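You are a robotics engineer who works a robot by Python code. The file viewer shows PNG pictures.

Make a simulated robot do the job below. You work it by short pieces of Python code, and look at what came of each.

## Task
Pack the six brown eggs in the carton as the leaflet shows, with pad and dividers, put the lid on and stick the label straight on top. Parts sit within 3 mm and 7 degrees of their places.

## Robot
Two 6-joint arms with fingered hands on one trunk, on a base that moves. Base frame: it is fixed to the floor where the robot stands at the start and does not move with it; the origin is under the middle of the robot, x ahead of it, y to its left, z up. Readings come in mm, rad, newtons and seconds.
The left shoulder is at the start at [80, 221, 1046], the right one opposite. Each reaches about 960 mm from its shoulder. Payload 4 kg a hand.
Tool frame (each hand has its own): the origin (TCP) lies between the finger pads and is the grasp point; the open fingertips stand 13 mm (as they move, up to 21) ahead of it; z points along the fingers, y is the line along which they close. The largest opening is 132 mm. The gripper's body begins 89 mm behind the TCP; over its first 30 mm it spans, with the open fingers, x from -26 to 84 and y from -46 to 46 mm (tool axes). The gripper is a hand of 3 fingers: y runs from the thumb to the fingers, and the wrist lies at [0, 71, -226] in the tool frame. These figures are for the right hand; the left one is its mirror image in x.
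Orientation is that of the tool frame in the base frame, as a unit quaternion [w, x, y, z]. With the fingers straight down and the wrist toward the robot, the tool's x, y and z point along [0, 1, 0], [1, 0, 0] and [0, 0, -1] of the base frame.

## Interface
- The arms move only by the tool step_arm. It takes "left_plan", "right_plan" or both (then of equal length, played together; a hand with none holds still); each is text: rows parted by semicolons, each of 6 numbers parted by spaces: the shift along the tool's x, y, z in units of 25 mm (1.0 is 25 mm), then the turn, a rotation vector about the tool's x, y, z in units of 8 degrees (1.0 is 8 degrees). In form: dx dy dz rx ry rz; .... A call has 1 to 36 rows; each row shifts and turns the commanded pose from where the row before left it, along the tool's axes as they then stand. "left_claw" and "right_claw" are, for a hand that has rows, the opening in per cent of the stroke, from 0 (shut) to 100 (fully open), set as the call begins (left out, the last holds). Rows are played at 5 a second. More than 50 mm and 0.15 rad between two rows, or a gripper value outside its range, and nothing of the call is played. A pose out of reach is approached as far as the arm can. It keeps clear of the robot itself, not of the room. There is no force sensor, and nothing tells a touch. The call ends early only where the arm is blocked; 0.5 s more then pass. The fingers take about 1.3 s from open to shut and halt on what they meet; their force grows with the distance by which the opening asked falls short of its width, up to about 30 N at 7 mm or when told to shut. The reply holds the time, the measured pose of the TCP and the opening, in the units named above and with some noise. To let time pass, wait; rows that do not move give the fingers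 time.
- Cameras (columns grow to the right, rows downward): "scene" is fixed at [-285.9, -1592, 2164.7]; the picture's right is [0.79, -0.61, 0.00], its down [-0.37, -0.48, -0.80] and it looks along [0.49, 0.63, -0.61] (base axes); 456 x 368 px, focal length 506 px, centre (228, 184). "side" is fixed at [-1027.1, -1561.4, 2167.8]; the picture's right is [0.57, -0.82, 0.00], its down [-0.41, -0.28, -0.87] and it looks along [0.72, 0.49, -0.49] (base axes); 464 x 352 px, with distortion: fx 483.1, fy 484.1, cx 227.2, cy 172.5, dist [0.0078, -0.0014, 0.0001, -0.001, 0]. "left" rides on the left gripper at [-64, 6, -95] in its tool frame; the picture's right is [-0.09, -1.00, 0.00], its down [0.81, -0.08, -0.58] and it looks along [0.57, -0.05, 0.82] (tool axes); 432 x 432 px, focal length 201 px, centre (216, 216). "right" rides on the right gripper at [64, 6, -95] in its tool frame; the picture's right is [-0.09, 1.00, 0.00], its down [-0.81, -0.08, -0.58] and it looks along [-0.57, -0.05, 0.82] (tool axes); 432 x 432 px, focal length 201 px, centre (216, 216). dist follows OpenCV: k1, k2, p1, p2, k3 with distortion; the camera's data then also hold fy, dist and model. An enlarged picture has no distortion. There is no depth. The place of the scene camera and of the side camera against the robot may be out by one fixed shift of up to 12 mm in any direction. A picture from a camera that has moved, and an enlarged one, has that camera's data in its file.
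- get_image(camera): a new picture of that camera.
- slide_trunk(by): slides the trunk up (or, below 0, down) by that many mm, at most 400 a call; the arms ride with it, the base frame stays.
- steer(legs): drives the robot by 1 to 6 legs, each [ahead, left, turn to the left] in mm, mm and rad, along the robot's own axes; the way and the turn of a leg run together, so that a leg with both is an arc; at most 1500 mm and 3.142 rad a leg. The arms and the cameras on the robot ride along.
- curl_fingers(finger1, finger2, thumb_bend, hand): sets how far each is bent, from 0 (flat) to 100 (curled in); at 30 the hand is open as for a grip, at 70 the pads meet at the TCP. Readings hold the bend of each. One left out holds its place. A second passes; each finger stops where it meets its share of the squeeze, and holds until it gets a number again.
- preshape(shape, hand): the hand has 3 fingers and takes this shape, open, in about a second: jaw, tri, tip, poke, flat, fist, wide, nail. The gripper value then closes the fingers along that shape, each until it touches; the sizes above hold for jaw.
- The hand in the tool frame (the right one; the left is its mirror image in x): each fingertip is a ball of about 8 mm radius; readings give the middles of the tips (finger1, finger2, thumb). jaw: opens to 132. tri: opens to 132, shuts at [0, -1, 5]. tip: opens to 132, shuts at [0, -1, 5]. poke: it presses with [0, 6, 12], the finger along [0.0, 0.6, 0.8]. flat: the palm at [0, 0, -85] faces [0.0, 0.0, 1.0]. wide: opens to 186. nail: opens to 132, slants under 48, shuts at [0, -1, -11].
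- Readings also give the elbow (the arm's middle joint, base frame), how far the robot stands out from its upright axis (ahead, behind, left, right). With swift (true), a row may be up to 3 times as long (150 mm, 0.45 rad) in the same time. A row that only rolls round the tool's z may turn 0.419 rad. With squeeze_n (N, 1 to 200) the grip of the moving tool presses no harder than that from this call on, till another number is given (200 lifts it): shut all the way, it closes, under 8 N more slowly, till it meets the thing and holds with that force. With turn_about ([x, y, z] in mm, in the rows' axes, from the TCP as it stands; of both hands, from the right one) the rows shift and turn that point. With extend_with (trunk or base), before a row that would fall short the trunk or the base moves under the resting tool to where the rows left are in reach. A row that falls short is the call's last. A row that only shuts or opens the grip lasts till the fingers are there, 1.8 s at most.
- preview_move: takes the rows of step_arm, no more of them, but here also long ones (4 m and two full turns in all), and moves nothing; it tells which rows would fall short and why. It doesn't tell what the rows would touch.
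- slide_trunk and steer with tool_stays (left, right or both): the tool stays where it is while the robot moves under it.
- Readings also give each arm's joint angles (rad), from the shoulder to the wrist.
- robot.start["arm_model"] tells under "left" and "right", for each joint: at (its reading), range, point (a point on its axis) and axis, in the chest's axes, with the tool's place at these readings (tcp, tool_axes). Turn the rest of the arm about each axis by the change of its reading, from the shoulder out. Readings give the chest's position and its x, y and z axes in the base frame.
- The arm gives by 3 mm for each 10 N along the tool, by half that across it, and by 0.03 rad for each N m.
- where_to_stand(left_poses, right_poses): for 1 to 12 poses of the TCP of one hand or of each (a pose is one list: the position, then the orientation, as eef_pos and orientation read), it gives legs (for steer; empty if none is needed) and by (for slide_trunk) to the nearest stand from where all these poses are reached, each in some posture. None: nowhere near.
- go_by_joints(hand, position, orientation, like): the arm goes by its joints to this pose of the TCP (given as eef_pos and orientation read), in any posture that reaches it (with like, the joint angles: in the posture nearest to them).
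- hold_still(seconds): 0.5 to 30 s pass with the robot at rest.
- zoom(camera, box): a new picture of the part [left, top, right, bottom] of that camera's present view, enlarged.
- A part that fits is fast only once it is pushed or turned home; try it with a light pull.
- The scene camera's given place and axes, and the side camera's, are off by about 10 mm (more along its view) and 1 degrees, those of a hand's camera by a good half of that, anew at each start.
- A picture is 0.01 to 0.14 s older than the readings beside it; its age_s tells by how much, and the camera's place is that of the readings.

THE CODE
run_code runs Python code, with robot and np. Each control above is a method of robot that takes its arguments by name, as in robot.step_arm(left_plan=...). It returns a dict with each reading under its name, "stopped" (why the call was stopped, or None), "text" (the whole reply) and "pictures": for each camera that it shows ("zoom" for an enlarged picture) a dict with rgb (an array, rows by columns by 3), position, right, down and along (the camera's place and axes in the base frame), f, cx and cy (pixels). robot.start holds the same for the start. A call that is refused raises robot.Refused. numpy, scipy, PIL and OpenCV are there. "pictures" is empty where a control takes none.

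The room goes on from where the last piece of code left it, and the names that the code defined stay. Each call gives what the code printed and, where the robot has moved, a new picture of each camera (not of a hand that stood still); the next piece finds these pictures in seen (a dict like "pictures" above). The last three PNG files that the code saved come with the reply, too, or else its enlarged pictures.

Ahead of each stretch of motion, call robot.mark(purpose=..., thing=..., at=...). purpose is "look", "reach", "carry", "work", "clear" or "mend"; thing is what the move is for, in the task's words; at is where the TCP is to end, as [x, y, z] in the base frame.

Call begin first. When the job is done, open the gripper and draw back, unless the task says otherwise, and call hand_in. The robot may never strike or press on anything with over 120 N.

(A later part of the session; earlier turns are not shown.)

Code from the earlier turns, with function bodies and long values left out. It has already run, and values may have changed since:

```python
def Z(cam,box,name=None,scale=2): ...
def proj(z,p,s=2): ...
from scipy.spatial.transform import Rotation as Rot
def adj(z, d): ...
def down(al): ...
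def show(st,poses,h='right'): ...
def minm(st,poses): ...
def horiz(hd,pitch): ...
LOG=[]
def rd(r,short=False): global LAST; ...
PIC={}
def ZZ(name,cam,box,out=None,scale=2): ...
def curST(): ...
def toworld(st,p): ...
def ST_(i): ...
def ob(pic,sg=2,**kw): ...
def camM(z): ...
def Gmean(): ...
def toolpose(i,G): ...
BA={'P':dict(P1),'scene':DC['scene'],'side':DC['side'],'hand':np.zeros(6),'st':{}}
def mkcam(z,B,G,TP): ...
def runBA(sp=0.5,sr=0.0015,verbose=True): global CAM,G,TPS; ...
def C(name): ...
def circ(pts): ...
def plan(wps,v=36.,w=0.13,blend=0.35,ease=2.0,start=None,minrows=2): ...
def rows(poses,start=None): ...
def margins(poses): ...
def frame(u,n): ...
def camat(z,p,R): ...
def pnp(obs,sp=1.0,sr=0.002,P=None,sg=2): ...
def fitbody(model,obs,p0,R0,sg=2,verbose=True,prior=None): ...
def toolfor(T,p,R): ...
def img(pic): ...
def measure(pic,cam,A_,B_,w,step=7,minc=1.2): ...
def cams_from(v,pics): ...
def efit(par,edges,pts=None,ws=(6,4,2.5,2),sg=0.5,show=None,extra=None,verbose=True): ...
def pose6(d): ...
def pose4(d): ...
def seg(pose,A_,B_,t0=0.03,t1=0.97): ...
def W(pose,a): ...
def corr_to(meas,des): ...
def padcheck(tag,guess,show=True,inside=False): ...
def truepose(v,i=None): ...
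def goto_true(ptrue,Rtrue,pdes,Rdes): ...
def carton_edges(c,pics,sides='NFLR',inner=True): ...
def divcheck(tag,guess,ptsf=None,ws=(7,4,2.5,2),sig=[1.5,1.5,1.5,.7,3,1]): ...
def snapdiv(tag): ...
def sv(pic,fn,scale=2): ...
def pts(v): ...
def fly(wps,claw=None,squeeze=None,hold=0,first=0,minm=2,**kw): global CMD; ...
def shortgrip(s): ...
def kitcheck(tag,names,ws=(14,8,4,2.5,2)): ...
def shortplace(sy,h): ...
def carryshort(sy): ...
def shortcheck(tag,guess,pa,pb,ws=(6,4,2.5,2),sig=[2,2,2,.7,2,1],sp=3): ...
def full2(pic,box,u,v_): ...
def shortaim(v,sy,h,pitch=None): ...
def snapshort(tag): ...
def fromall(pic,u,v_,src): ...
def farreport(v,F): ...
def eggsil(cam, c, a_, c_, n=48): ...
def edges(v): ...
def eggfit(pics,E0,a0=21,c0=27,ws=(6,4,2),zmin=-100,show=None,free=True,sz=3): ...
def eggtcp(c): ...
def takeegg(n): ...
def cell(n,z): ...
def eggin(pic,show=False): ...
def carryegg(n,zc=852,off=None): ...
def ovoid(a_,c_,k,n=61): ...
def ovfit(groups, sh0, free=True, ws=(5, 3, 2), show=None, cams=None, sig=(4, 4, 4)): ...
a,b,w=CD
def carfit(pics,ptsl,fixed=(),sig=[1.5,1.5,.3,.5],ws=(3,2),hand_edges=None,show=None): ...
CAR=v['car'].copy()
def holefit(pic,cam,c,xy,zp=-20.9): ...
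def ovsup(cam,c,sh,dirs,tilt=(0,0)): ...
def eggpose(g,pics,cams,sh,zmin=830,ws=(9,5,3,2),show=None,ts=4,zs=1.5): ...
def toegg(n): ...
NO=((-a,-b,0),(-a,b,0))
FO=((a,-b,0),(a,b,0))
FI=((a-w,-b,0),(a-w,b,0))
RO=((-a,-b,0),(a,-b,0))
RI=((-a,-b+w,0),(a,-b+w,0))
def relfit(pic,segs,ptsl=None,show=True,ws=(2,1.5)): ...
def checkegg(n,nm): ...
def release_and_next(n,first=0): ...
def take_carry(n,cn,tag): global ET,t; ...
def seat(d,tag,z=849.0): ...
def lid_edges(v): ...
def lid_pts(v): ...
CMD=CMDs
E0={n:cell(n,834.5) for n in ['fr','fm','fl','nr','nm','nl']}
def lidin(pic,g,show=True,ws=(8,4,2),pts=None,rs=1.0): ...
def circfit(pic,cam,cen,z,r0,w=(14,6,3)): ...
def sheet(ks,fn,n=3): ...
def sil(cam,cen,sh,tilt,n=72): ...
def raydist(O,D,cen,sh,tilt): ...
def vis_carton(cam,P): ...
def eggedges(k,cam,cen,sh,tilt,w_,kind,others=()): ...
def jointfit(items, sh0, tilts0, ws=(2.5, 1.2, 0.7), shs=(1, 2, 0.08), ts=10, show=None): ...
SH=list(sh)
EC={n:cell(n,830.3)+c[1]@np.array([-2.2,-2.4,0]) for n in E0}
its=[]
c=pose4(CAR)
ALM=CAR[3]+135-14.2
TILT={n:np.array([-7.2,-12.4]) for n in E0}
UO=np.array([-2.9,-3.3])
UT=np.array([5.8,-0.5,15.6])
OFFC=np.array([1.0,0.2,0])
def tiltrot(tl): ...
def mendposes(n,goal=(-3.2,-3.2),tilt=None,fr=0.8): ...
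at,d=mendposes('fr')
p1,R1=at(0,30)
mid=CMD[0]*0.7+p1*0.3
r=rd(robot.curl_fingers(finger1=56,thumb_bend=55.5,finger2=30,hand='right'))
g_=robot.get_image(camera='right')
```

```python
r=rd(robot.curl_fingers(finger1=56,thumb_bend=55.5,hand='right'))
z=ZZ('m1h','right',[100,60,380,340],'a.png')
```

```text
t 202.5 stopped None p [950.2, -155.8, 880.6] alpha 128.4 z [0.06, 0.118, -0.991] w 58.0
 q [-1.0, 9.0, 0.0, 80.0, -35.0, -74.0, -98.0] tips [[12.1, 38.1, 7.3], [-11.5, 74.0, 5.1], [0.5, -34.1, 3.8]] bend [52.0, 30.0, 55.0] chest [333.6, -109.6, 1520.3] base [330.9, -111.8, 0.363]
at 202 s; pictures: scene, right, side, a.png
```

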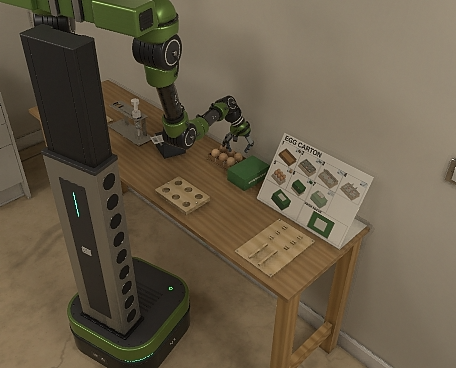

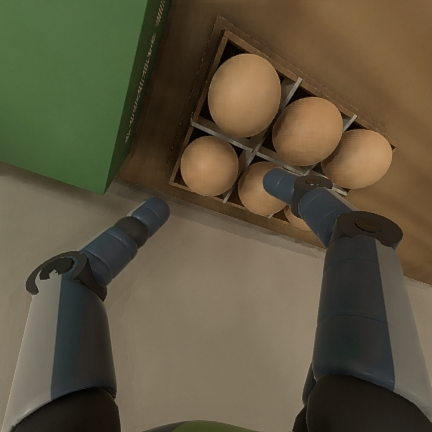

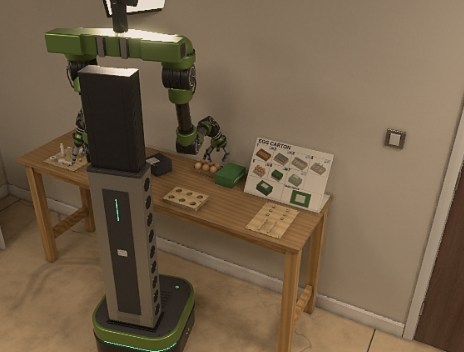

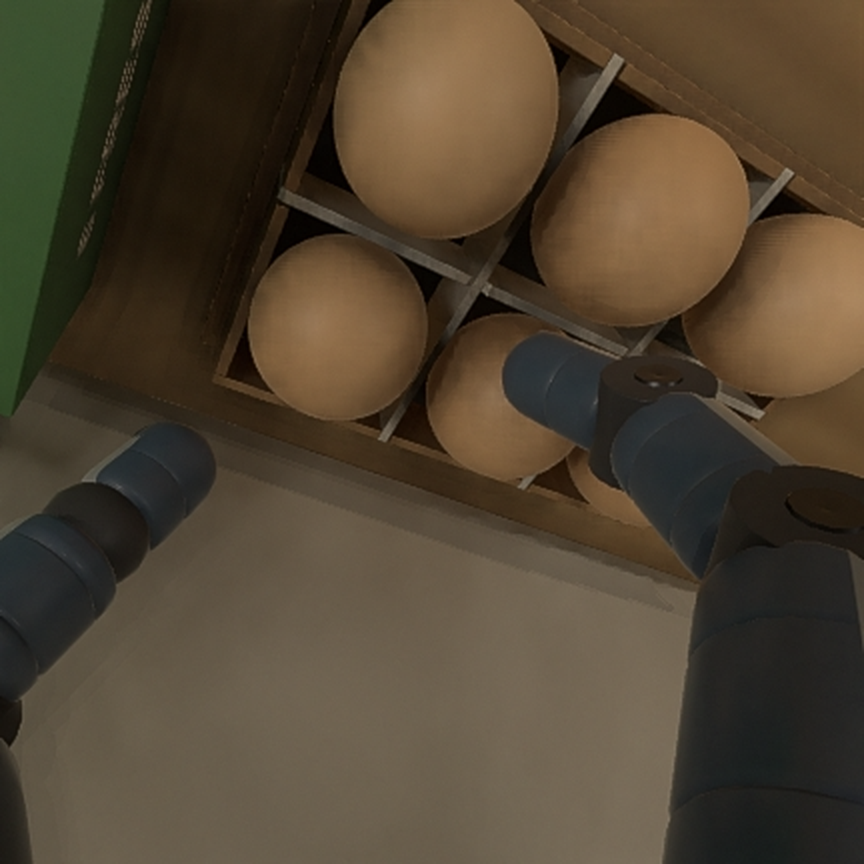

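```python
r=rd(robot.curl_fingers(finger1=57,hand='right'))
z=ZZ('m1h','right',[160,60,410,310])
segs=[NO+(0.03,0.30),NO+(0.37,0.45),RO+(0.04,0.44),RO+(0.56,0.96),RI+(0.85,0.96),FO+(0.02,0.12),FO+(0.22,0.42),FI+(0.03,0.1),FI+(0.35,0.42)]
uvs=proj(C('m1h'),np.array([W(c,x) for x in [(a,-b,0),(-a,-b,0),(-a,b,0)]])); print(uvs)
p,R=relfit('m1h',segs,None,ws=(3,2,1.5)); print('true-cmd',p-CMD[0]); TPS[PIC['m1h']['state']]=(p,R)
```

```text
t 203.5 stopped None p [950.2, -155.8, 880.6] alpha 128.4 z [0.06, 0.118, -0.991] w 51.8
 q [-1.0, 9.0, 0.0, 80.0, -35.0, -74.0, -98.0] tips [[11.5, 31.2, 5.3], [-11.5, 74.0, 5.1], [0.5, -34.1, 3.8]] bend [56.0, 30.0, 55.0] chest [333.6, -109.6, 1520.3] base [330.9, -111.8, 0.363]
[[  32.8  425.2]
 [ 236.6 -115.6]
 [ 844.3  294.7]]
  st85 [0.02, 0.01, -0.14, -1.21, 0.46, 0.37] +- [0.1, 0.1, 0.08, 0.11, 0.1, 0.14]
  edges [0.05, -0.01, 0.03, 0.11, -0.2, 0.17, -0.08, -0.03, -0.05]
true-cmd [-1.6 -0.2 -0.3]
at 204 s; pictures: scene, right, side, a.png
```

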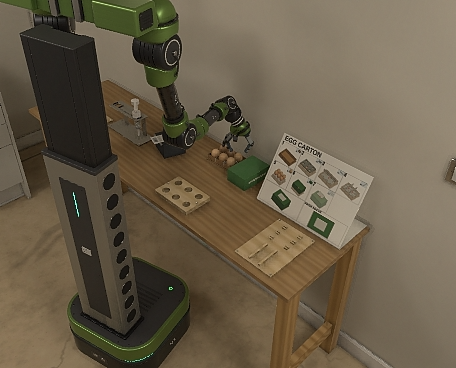

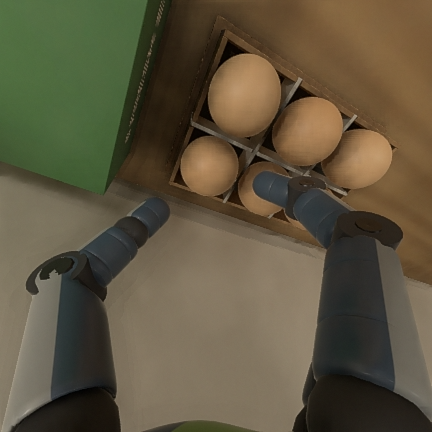

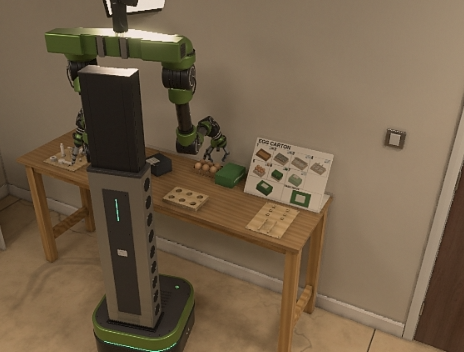

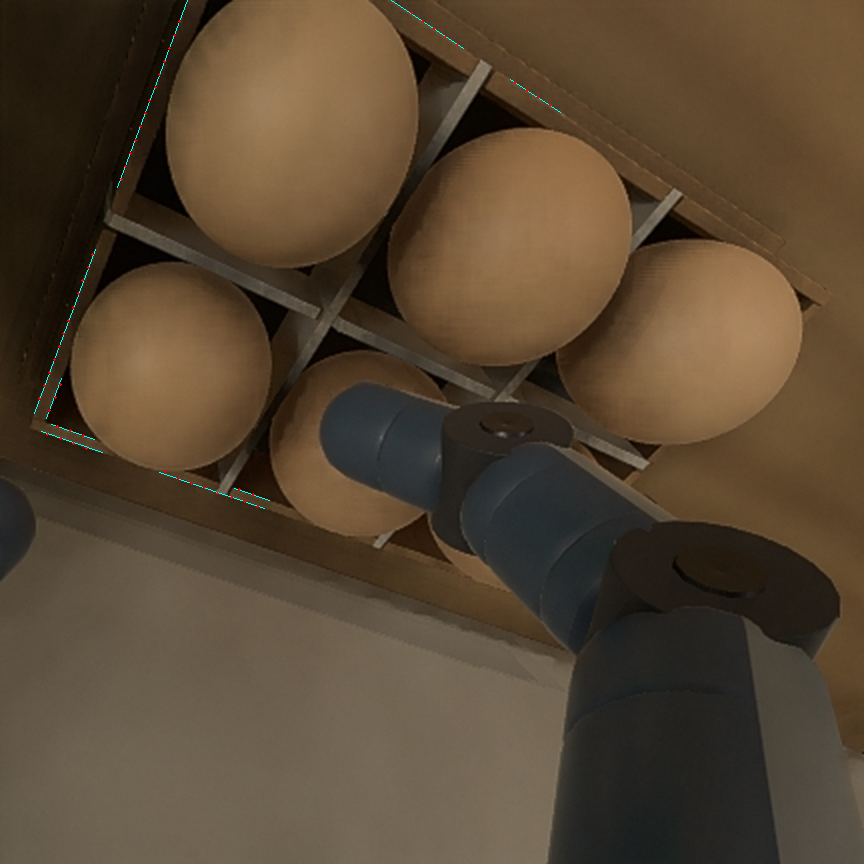

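```python
its2=its+[('m1h',EC[n],'car',n,[EC[m]+[-.7,-.7,4] for m in EC if m!=n]) for n in ('fr','nr','nm','nl')]
sh2,tl2,cs2=jointfit(its2,SH,{n:[-7,-12] for n in EC},shs=(.01,.01,.001),ts=4)
for it,cc_ in list(zip(its2,cs2))[-4:]: print(it[0],it[3],(c[1].T@(cc_-cell(it[3],830))).round(1))
OFFC=np.array([1.3,0.2,0])
at,d=mendposes('fr',tilt=tl2['fr'])
r=fly([at(0,0)+(10,)])
z=ZZ('m1g','right',[120,100,310,290]); UT_=eggin('m1g',True)
z=ZZ('m1s','scene',[200,125,260,175],'b.png')
```

```text
shape [20.693, 27.186, 0.155] [0.01, 0.01, 0.001] med 0.35 n 1027
 tilt fr [-6.9, -12.6] |14.4| [0.6, 0.7]
 tilt fm [-9.0, -11.7] |14.8| [0.7, 0.8]
 tilt fl [-6.6, -14.0] |15.5| [2.2, 2.3]
 tilt nr [-6.1, -11.2] |12.7| [0.7, 0.8]
 tilt nm [-6.4, -12.2] |13.7| [0.8, 1.1]
 tilt nl [-4.7, -13.3] |14.1| [1.1, 1.8]
m1h fr [-3.  -2.5  1.1]
m1h nr [-2.5 -2.3  1.2]
m1h nm [-2.4 -2.6  0.7]
m1h nl [-2.7 -3.   0.5]
t 205.1 stopped None p [948.6, -157.4, 850.4] alpha 128.4 z [0.06, 0.118, -0.991] w 51.4
 q [-1.0, 10.0, 0.0, 74.0, -36.0, -69.0, -95.0] tips [[12.2, 30.7, 5.2], [-11.5, 74.0, 5.1], [0.5, -34.1, 3.8]] bend [56.0, 30.0, 55.0] chest [333.6, -109.7, 1520.3] base [330.9, -111.8, 0.363]
 err [-2.2  0.  -0.2] [-0.42, -0.1, -0.23] rows 6 margin (42, 4)
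a,c [21.0, 23.1] n 44 med 0.13920870977020572
egg in tool [ 4.5 -0.3 16. ]
at 205 s; pictures: scene, right, side, a.png, b.png
```

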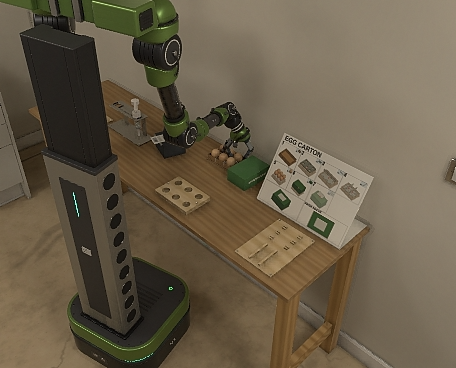

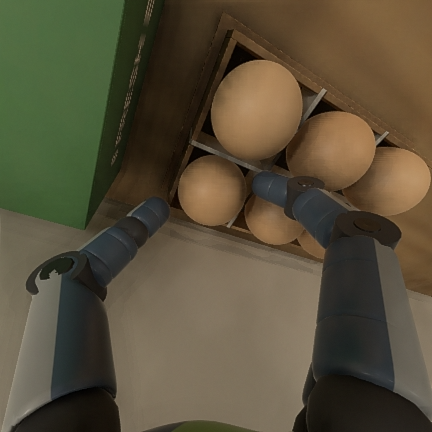

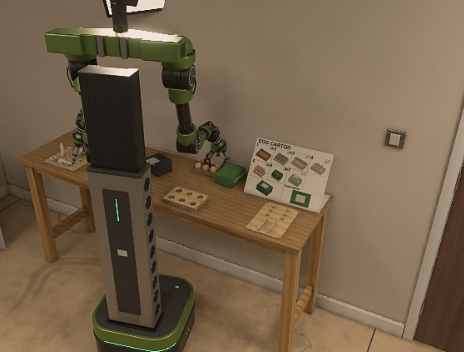

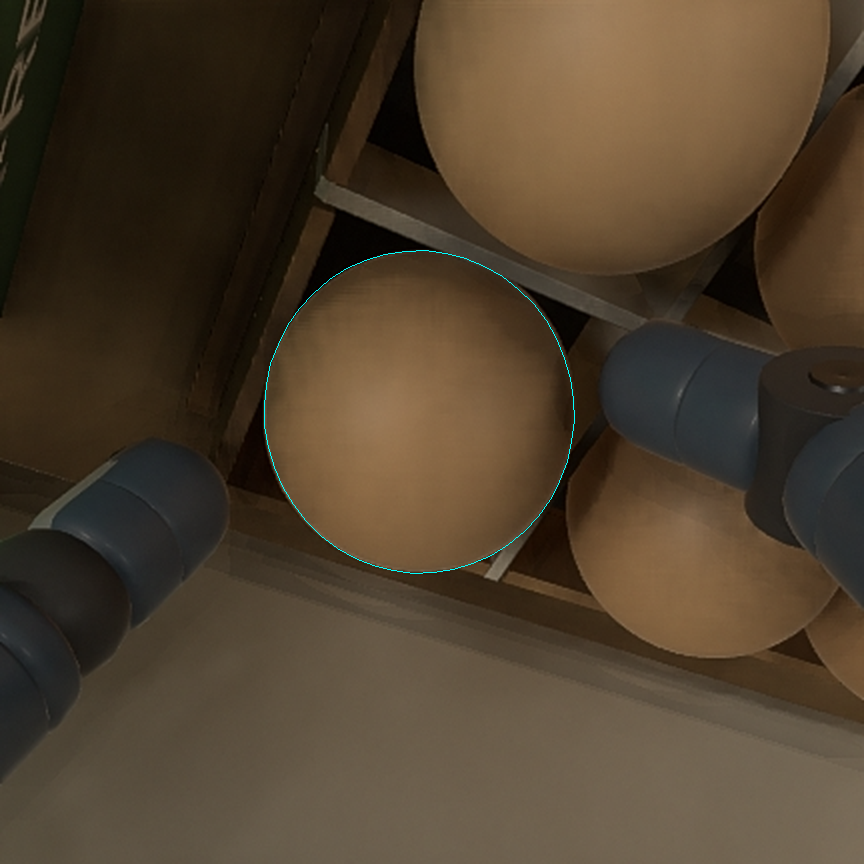

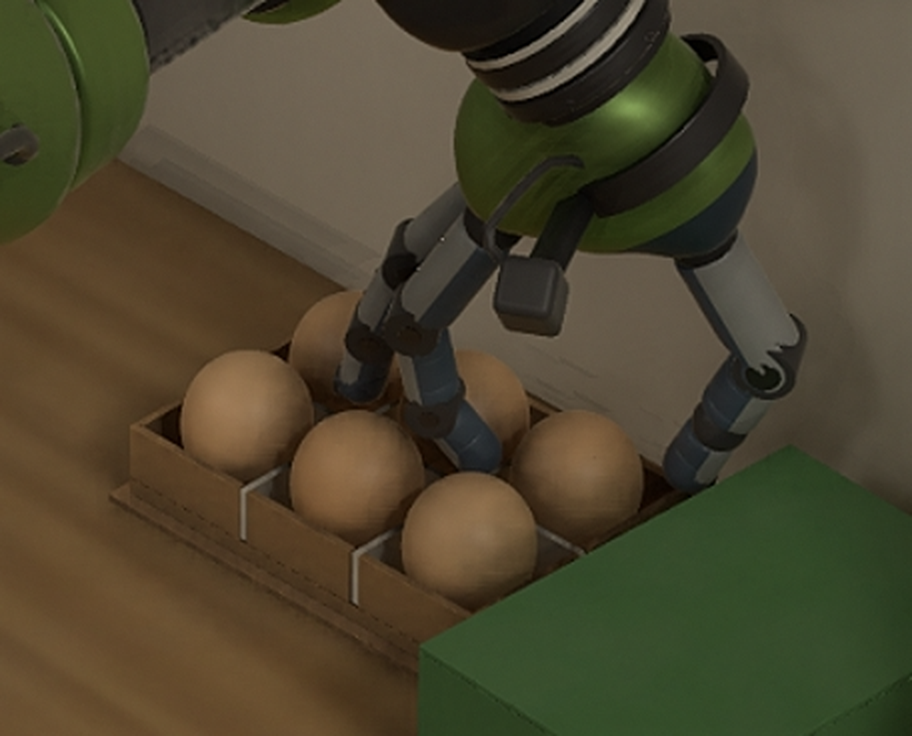

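```python
r=rd(robot.curl_fingers(finger1=63,thumb_bend=63,hand='right'))
z=ZZ('m1p','right',[120,100,310,290]); t=eggin('m1p',True)
```

```text
t 206.4 stopped None p [949.2, -158.1, 851.5] alpha 128.4 z [0.06, 0.118, -0.991] w 35.3
 q [-1.0, 10.0, 0.0, 74.0, -36.0, -69.0, -95.0] tips [[11.8, 25.9, 6.5], [-11.5, 74.0, 5.1], [0.0, -23.5, 5.3]] bend [58.0, 30.0, 63.0] chest [333.5, -109.7, 1520.3] base [330.9, -111.8, 0.363]
a,c [21.0, 23.1] n 32 med 0.22006748098070594
egg in tool [-1.2  0.4 22.7]
at 206 s; pictures: scene, right, side, a.png
```

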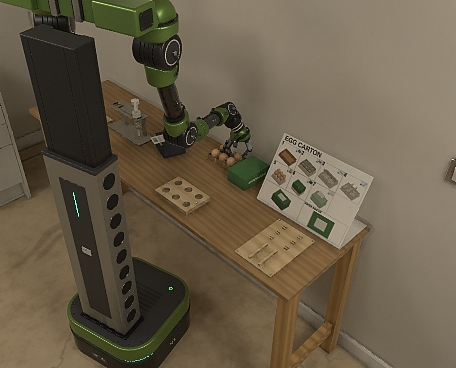

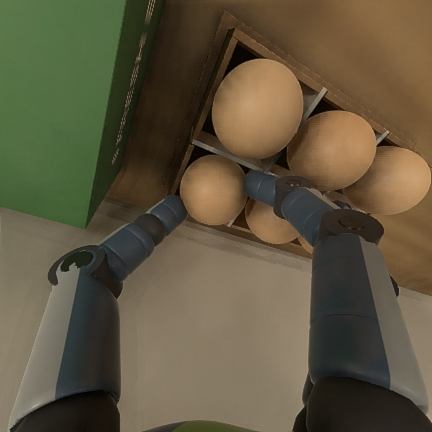

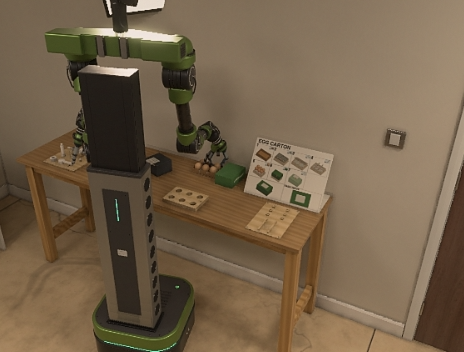

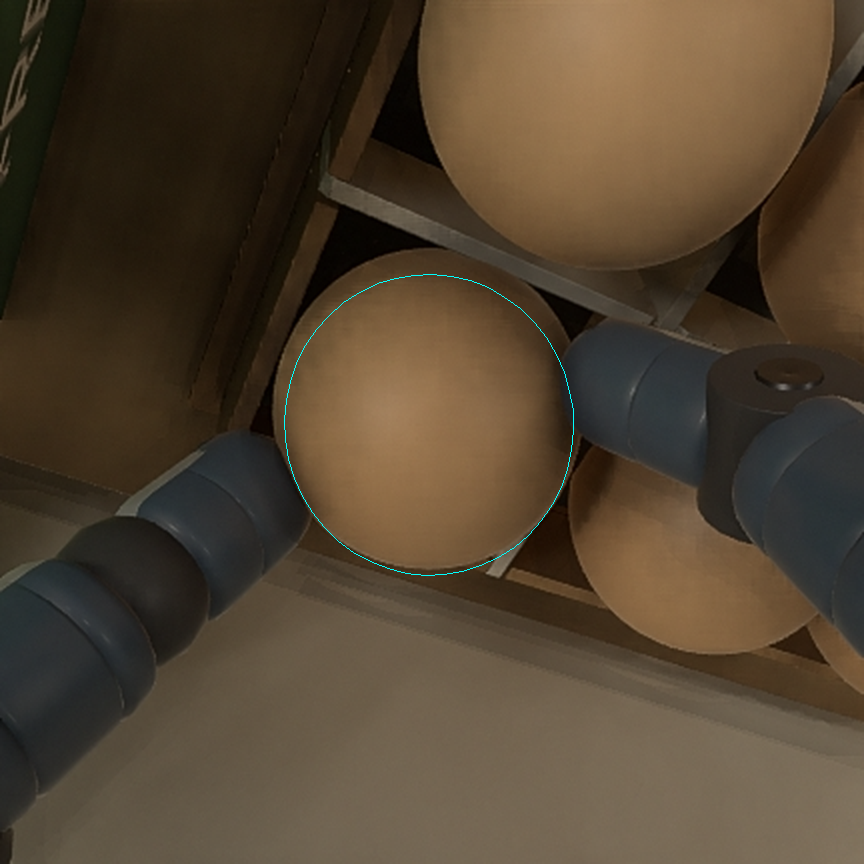

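```python
def eggin2(pic,g=(5,0.5,15.5),show=False):
    i=PIC[pic]['state']; TPS[i]=(CMD[0].copy(),CMD[1].copy())
    e=eggfit([pic],{'e':CMD[0]+CMD[1]@np.array(g)},21,23.1,ws=(8,5,3,2),free=False,sz=2,show=[pic] if show else None)['e']; t=CMD[1].T@(e-CMD[0]); print('egg in tool',t); return t
eggin2('m1p')
aw=c[1]@np.array([0.5,0.5,0])
def swing(at):
    def P(f,dz,s): p,R=at(f,dz); return (p+aw*s,R,3.)
    return fly([P(0.1,3,1),P(0.9,4,1),P(1,0.5,0)],w=0.06)
r=swing(at)
z=ZZ('m1q','right',[120,100,310,290]); t=eggin2('m1q',show=True)
z=ZZ('m1s2','scene',[200,125,260,175],'b.png')
```

```text
a,c [21.0, 23.1] n 47 med 0.0882367504413273
egg in tool [ 4.6  0.9 16.4]
t 208.0 stopped None p [949.9, -154.0, 852.2] alpha 128.3 z [-0.012, -0.032, -0.999] w 34.6
 q [-4.0, 15.0, 0.0, 66.0, -42.0, -76.0, -95.0] tips [[11.8, 28.0, 6.9], [-11.5, 74.0, 5.1], [-0.2, -19.4, 4.1]] bend [57.0, 30.0, 63.0] chest [334.5, -111.0, 1520.1] base [330.8, -111.8, 0.363]
 err [-2.3  0.3  1.8] [-0.02, -0.14, -0.18] rows 7 margin (40, 4)
a,c [21.0, 23.1] n 35 med 0.23971428239639342
egg in tool [7.9 1.8 8.9]
at 208 s; pictures: scene, right, side, a.png, b.png
```

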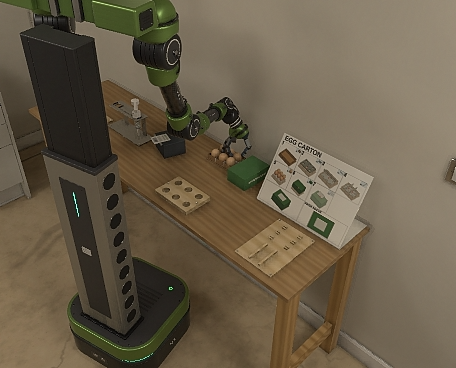

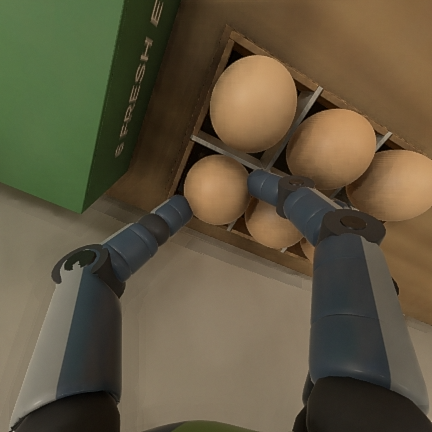

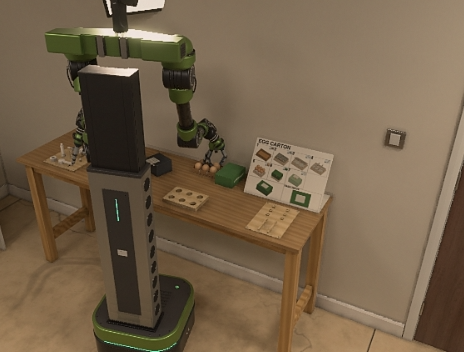

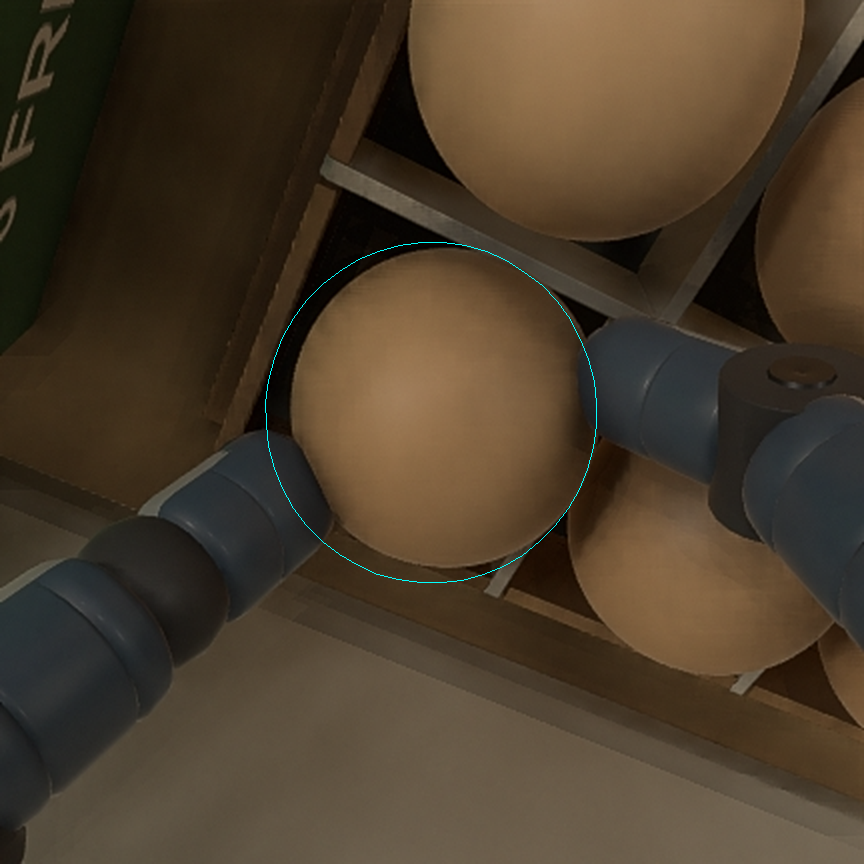

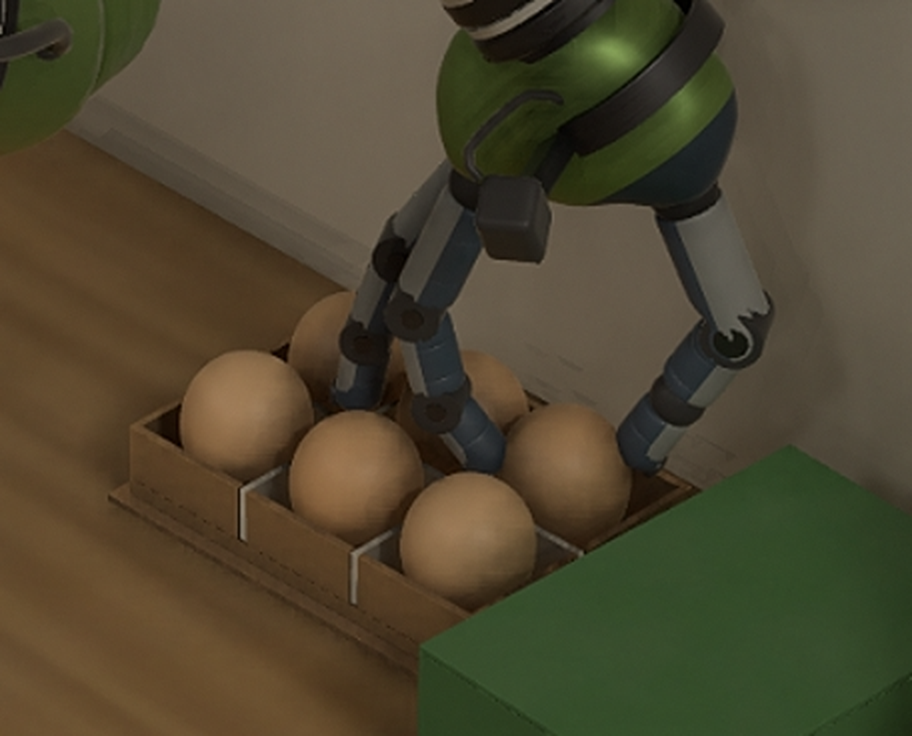

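```python
z=ZZ('m1w','right',[150,20,420,290]); z=ZZ('m1d2','side',[182,142,242,188],'c.png')
segs=[NO+(0.02,0.10),NO+(0.25,0.30),NO+(0.37,0.45),RO+(0.04,0.44),RO+(0.56,0.85),RI+(0.04,0.15),RI+(0.56,0.7),FO+(0.25,0.30),FO+(0.36,0.42),FI+(0.35,0.42),FO+(0.58,0.63)]
p,R=relfit('m1w',segs,None,ws=(4,2,1.5)); print('true-cmd',p-CMD[0]); TPS[PIC['m1w']['state']]=(p,R)
cams={k:C(k) for k in ('m1q','m1s2','m1d2','m1s','m1g','m1h')}
x,sd=eggpose(p+R@np.array([5,3.5,21]),['m1q','m1s2'],cams,SH,ts=6,ws=(6,4,2),show=None); print((c[1].T@(x[:3]-cell('fr',830))).round(2),x[3:].round(1),sd.round(2))
its=[('m1q',x[:3],'car','fr',[]),('m1w',x[:3],'car','fr',[]),('m1s2',x[:3],'car','fr',[EC['nr']+[-.7,-.7,4]]),('m1d2',x[:3],'car','fr',[EC['nr']+[-.7,-.7,4]])]
sh2,tl3,cs3=jointfit(its,SH,{'fr':[-3,-5]},shs=(.01,.01,.001),ts=8,show=['m1q','m1s2'])
for it,cc_ in zip(its,cs3): print(it[0],it[3],(c[1].T@(cc_-cell(it[3],830))).round(1))
```

```text
st88 [-0.02, -0.01, -0.03, 1.16, 0.19, -1.37] +- [0.1, 0.1, 0.06, 0.07, 0.07, 0.15]
  edges [0.5, 0.01, -0.27, 0.26, 0.23, -1.1, -0.14, -0.64, 0.11, 0.11, -0.14]
true-cmd [-1.1 -0.3  0.4]
[-2.8  0.8  0.9] [-8.3  0.6] [0.1 0.1 0.3 1.8 1.9]
shape [20.692, 27.186, 0.155] [0.01, 0.01, 0.001] med 0.49 n 169
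 tilt fr [-9.9, -0.8] |9.9| [1.0, 0.9]
m1q fr [-2.9  0.8  1.3]
m1w fr [-3.   0.8  1.5]
m1s2 fr [-4.   1.1  1.2]
m1d2 fr [-3.1  1.9  0.4]
at 208 s; pictures: c.png, a.png, b.png
```

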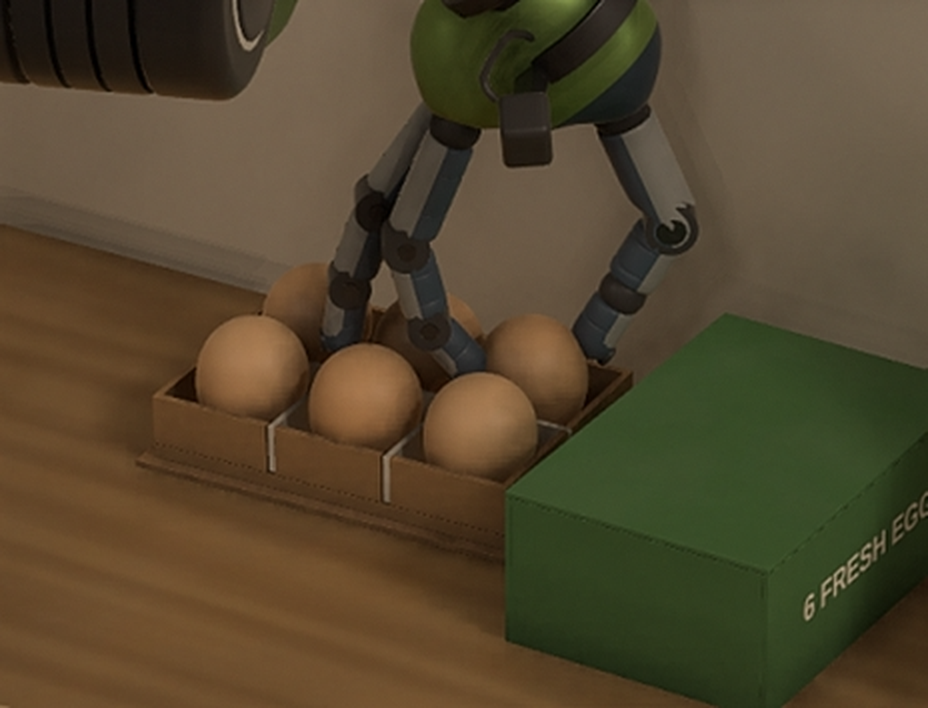

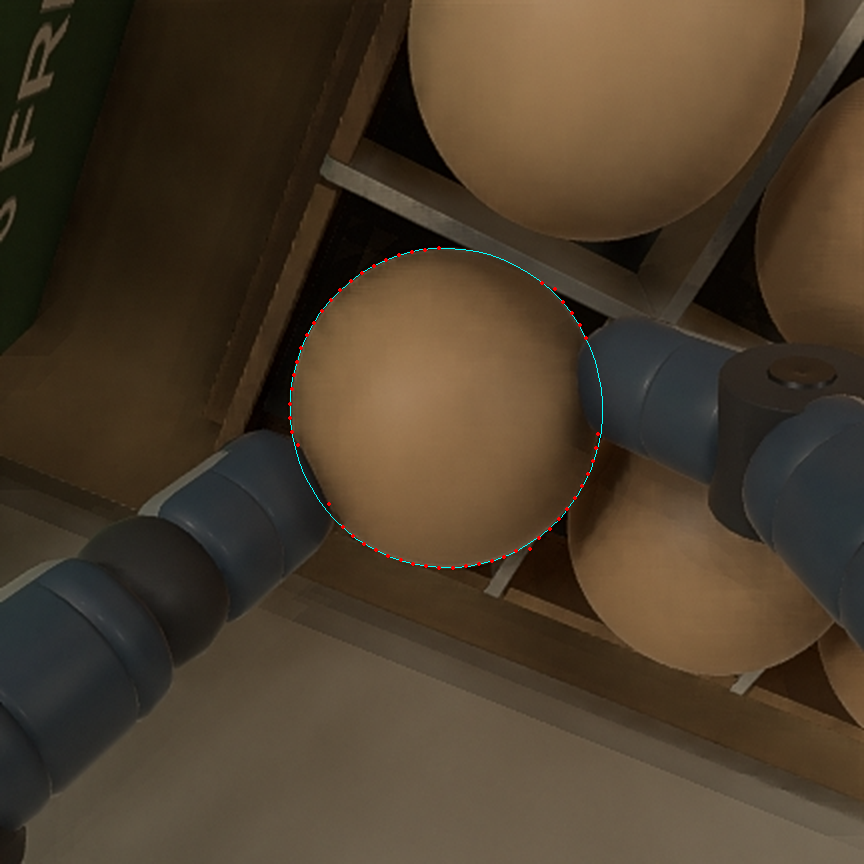

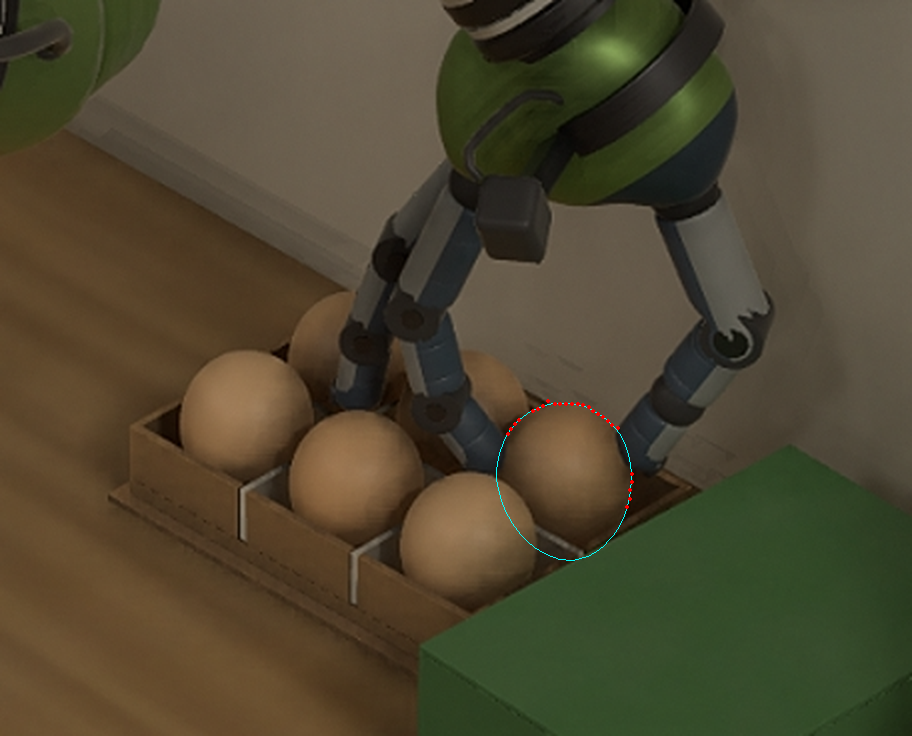

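```python
def ZAVG(name,cam,box,n=3):
    zs=[Z(cam,box,None,2) for _ in range(n)]; z=dict(zs[-1]); z['rgb']=np.mean([q['rgb'].astype(float) for q in zs],0).round().astype(np.uint8)
    z['cam']=cam; z['state']=len(LOG)-1; PIC[name]=z; return z
def boxfor(cam,P,half):
    base={'right':'lidH','scene':None,'side':None}[cam]
    if cam=='right':
        i=len(LOG)-1; p_,R_=TPS[i] if i in TPS else (CMD[0],CMD[1]); q=R_.T@(P-p_)-np.array([64,6,-95.])
        rr,dd,al=np.array([-0.09,1,0]),np.array([-0.81,-0.08,-0.58]),np.array([-0.57,-0.05,0.82])
        u=216+201*(q@rr)/(q@al); v_=216+201*(q@dd)/(q@al); h=half*201/(q@al)*np.linalg.norm(q)/(q@al); Wd=Hh=432
    else:
        z=dict(robot.start['pictures'][cam]); z=adj(z,BA[cam]); u,v_=proj(z,P,1); h=half*z['f']/np.linalg.norm(P-z['position']); Hh,Wd=z['rgb'].shape[:2]
    h=min(h,Wd/2); u=np.clip(u,h,Wd-h); v_=np.clip(v_,h,Hh-h)
    return [int(round(x)) for x in (u-h,v_-h,u+h,v_+h)]
def eggtilt(n,tag,M0,t0,fixed=True,show=True,ts=6):
    oth=[cell(m,834.4)+c[1]@np.r_[UO,0] for m in E0 if m!=n]
    ZAVG(tag+'R','right',boxfor('right',M0,34)); its=[(tag+'R',M0,'car',n,oth)]
    if fixed:
        ZAVG(tag+'S','scene',boxfor('scene',M0,75),4); ZAVG(tag+'D','side',boxfor('side',M0,80),4); its+=[(tag+'S',M0,'car',n,oth),(tag+'D',M0,'car',n,oth)]
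    sh2,tl,cs=jointfit(its,SH,{n:t0},shs=(.01,.01,.001),ts=ts,show=[i[0] for i in its] if show else None)
    tc=(c[1].T@np.r_[tl[n],0])[:2]; Mc=c[1].T@(cs[0]-cell(n,830)); print(n,'tilt in carton',tc.round(1),'|%.1f|'%np.linalg.norm(tc),'M',Mc.round(1)); return tl[n],cs[0]
tl_,M_=eggtilt('fr','m1t',cs3[0],[-7,-1])
```

```text
shape [20.692, 27.186, 0.155] [0.01, 0.01, 0.001] med 0.64 n 117
 tilt fr [-9.8, -0.7] |9.9| [0.7, 0.8]
fr tilt in carton [-9.8  0.7] |9.9| M [-2.8  0.9  1.1]
at 208 s; pictures: a.png, b.png, c.png
```

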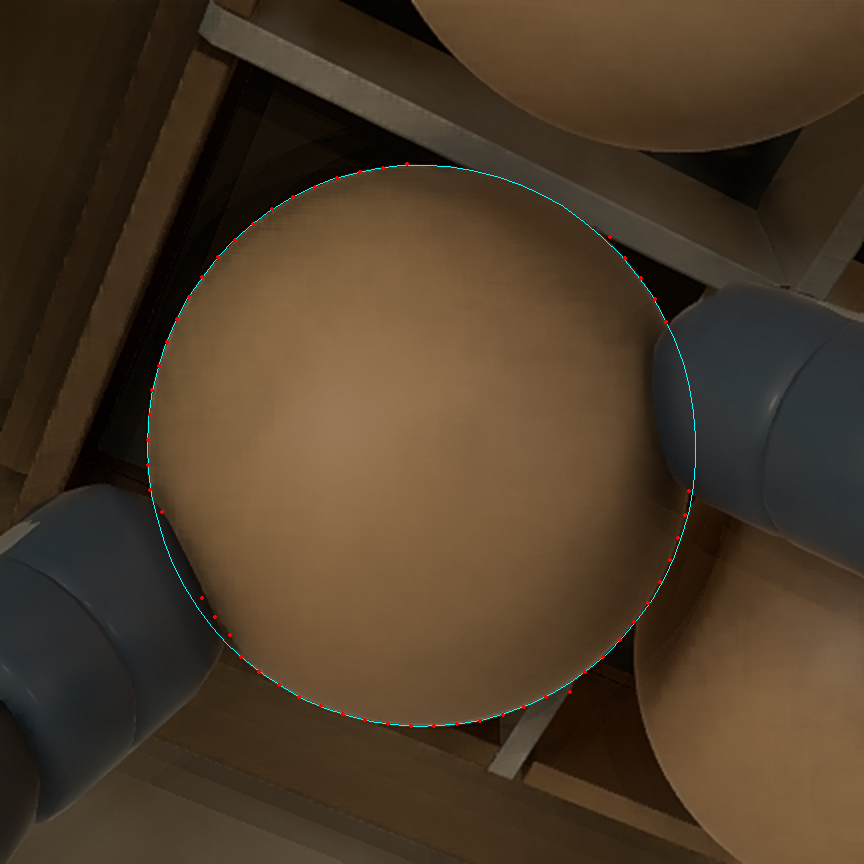

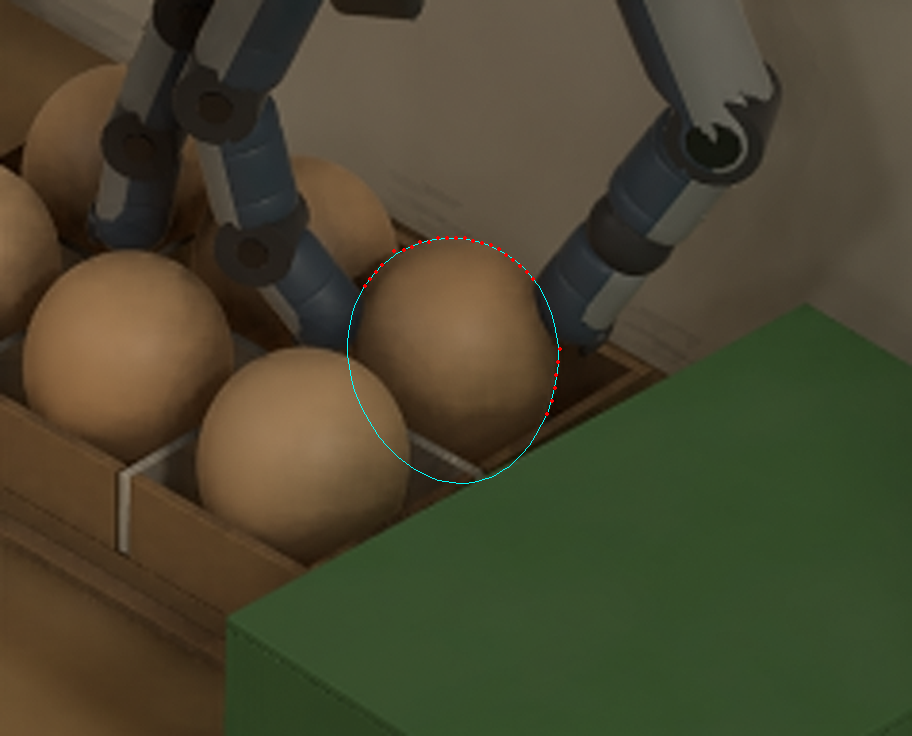

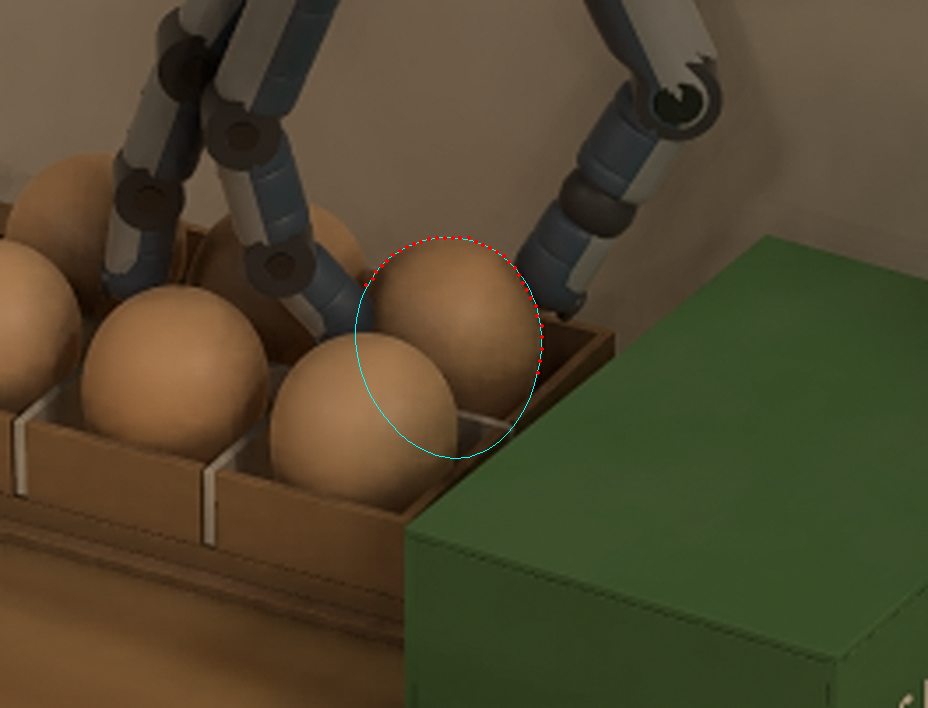

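```python
r=rd(robot.curl_fingers(finger1=56,thumb_bend=56,hand='right'))
TPS[len(LOG)-1]=TPS[PIC['m1w']['state']]
z=ZZ('m1w2','right',[150,20,420,290])
p,R=relfit('m1w2',segs,None,ws=(3,2,1.5),show=False); print('true-cmd',p-CMD[0]); TPS[PIC['m1w2']['state']]=(p,R)
cams={k:C(k) for k in ('m1w2',)}
x,sd=eggpose(M_,['m1w2'],cams,SH,ts=6,ws=(8,4,2),zs=0.5,show=None); print((c[1].T@(x[:3]-cell('fr',830))).round(2),x[3:].round(1),sd.round(2))
tl_,M_=eggtilt('fr','m1u',x[:3],[-9,-2])
```

```text
t 209.2 stopped None p [950.0, -153.9, 851.7] alpha 128.3 z [-0.016, -0.033, -0.999] w 49.3
 q [-4.0, 15.0, 0.0, 65.0, -42.0, -76.0, -95.0] tips [[11.5, 31.2, 5.6], [-11.5, 74.0, 5.1], [0.1, -31.8, 3.6]] bend [56.0, 30.0, 56.0] chest [334.2, -111.2, 1520.1] base [330.9, -111.8, 0.363]
  st89 [0.0, -0.0, -0.04, 1.11, 0.22, -1.48] +- [0.1, 0.1, 0.06, 0.07, 0.08, 0.14]
  edges [0.37, -0.24, 0.0, 0.31, 0.24, -0.2, -0.29, -0.22, 0.16, 0.09, -0.16]
true-cmd [-1.  -0.2 -0.2]
[-2.8  0.2  1.1] [-8.7 -0.6] [0.2 0.2 0.4 2.7 2.6]
shape [20.693, 27.186, 0.155] [0.01, 0.01, 0.001] med 0.58 n 140
 tilt fr [-7.7, -1.7] |7.9| [0.7, 0.7]
fr tilt in carton [-7.9 -0.7] |7.9| M [-2.8  0.5  0.8]
at 209 s; pictures: scene, right, side, a.png, b.png, c.png
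```

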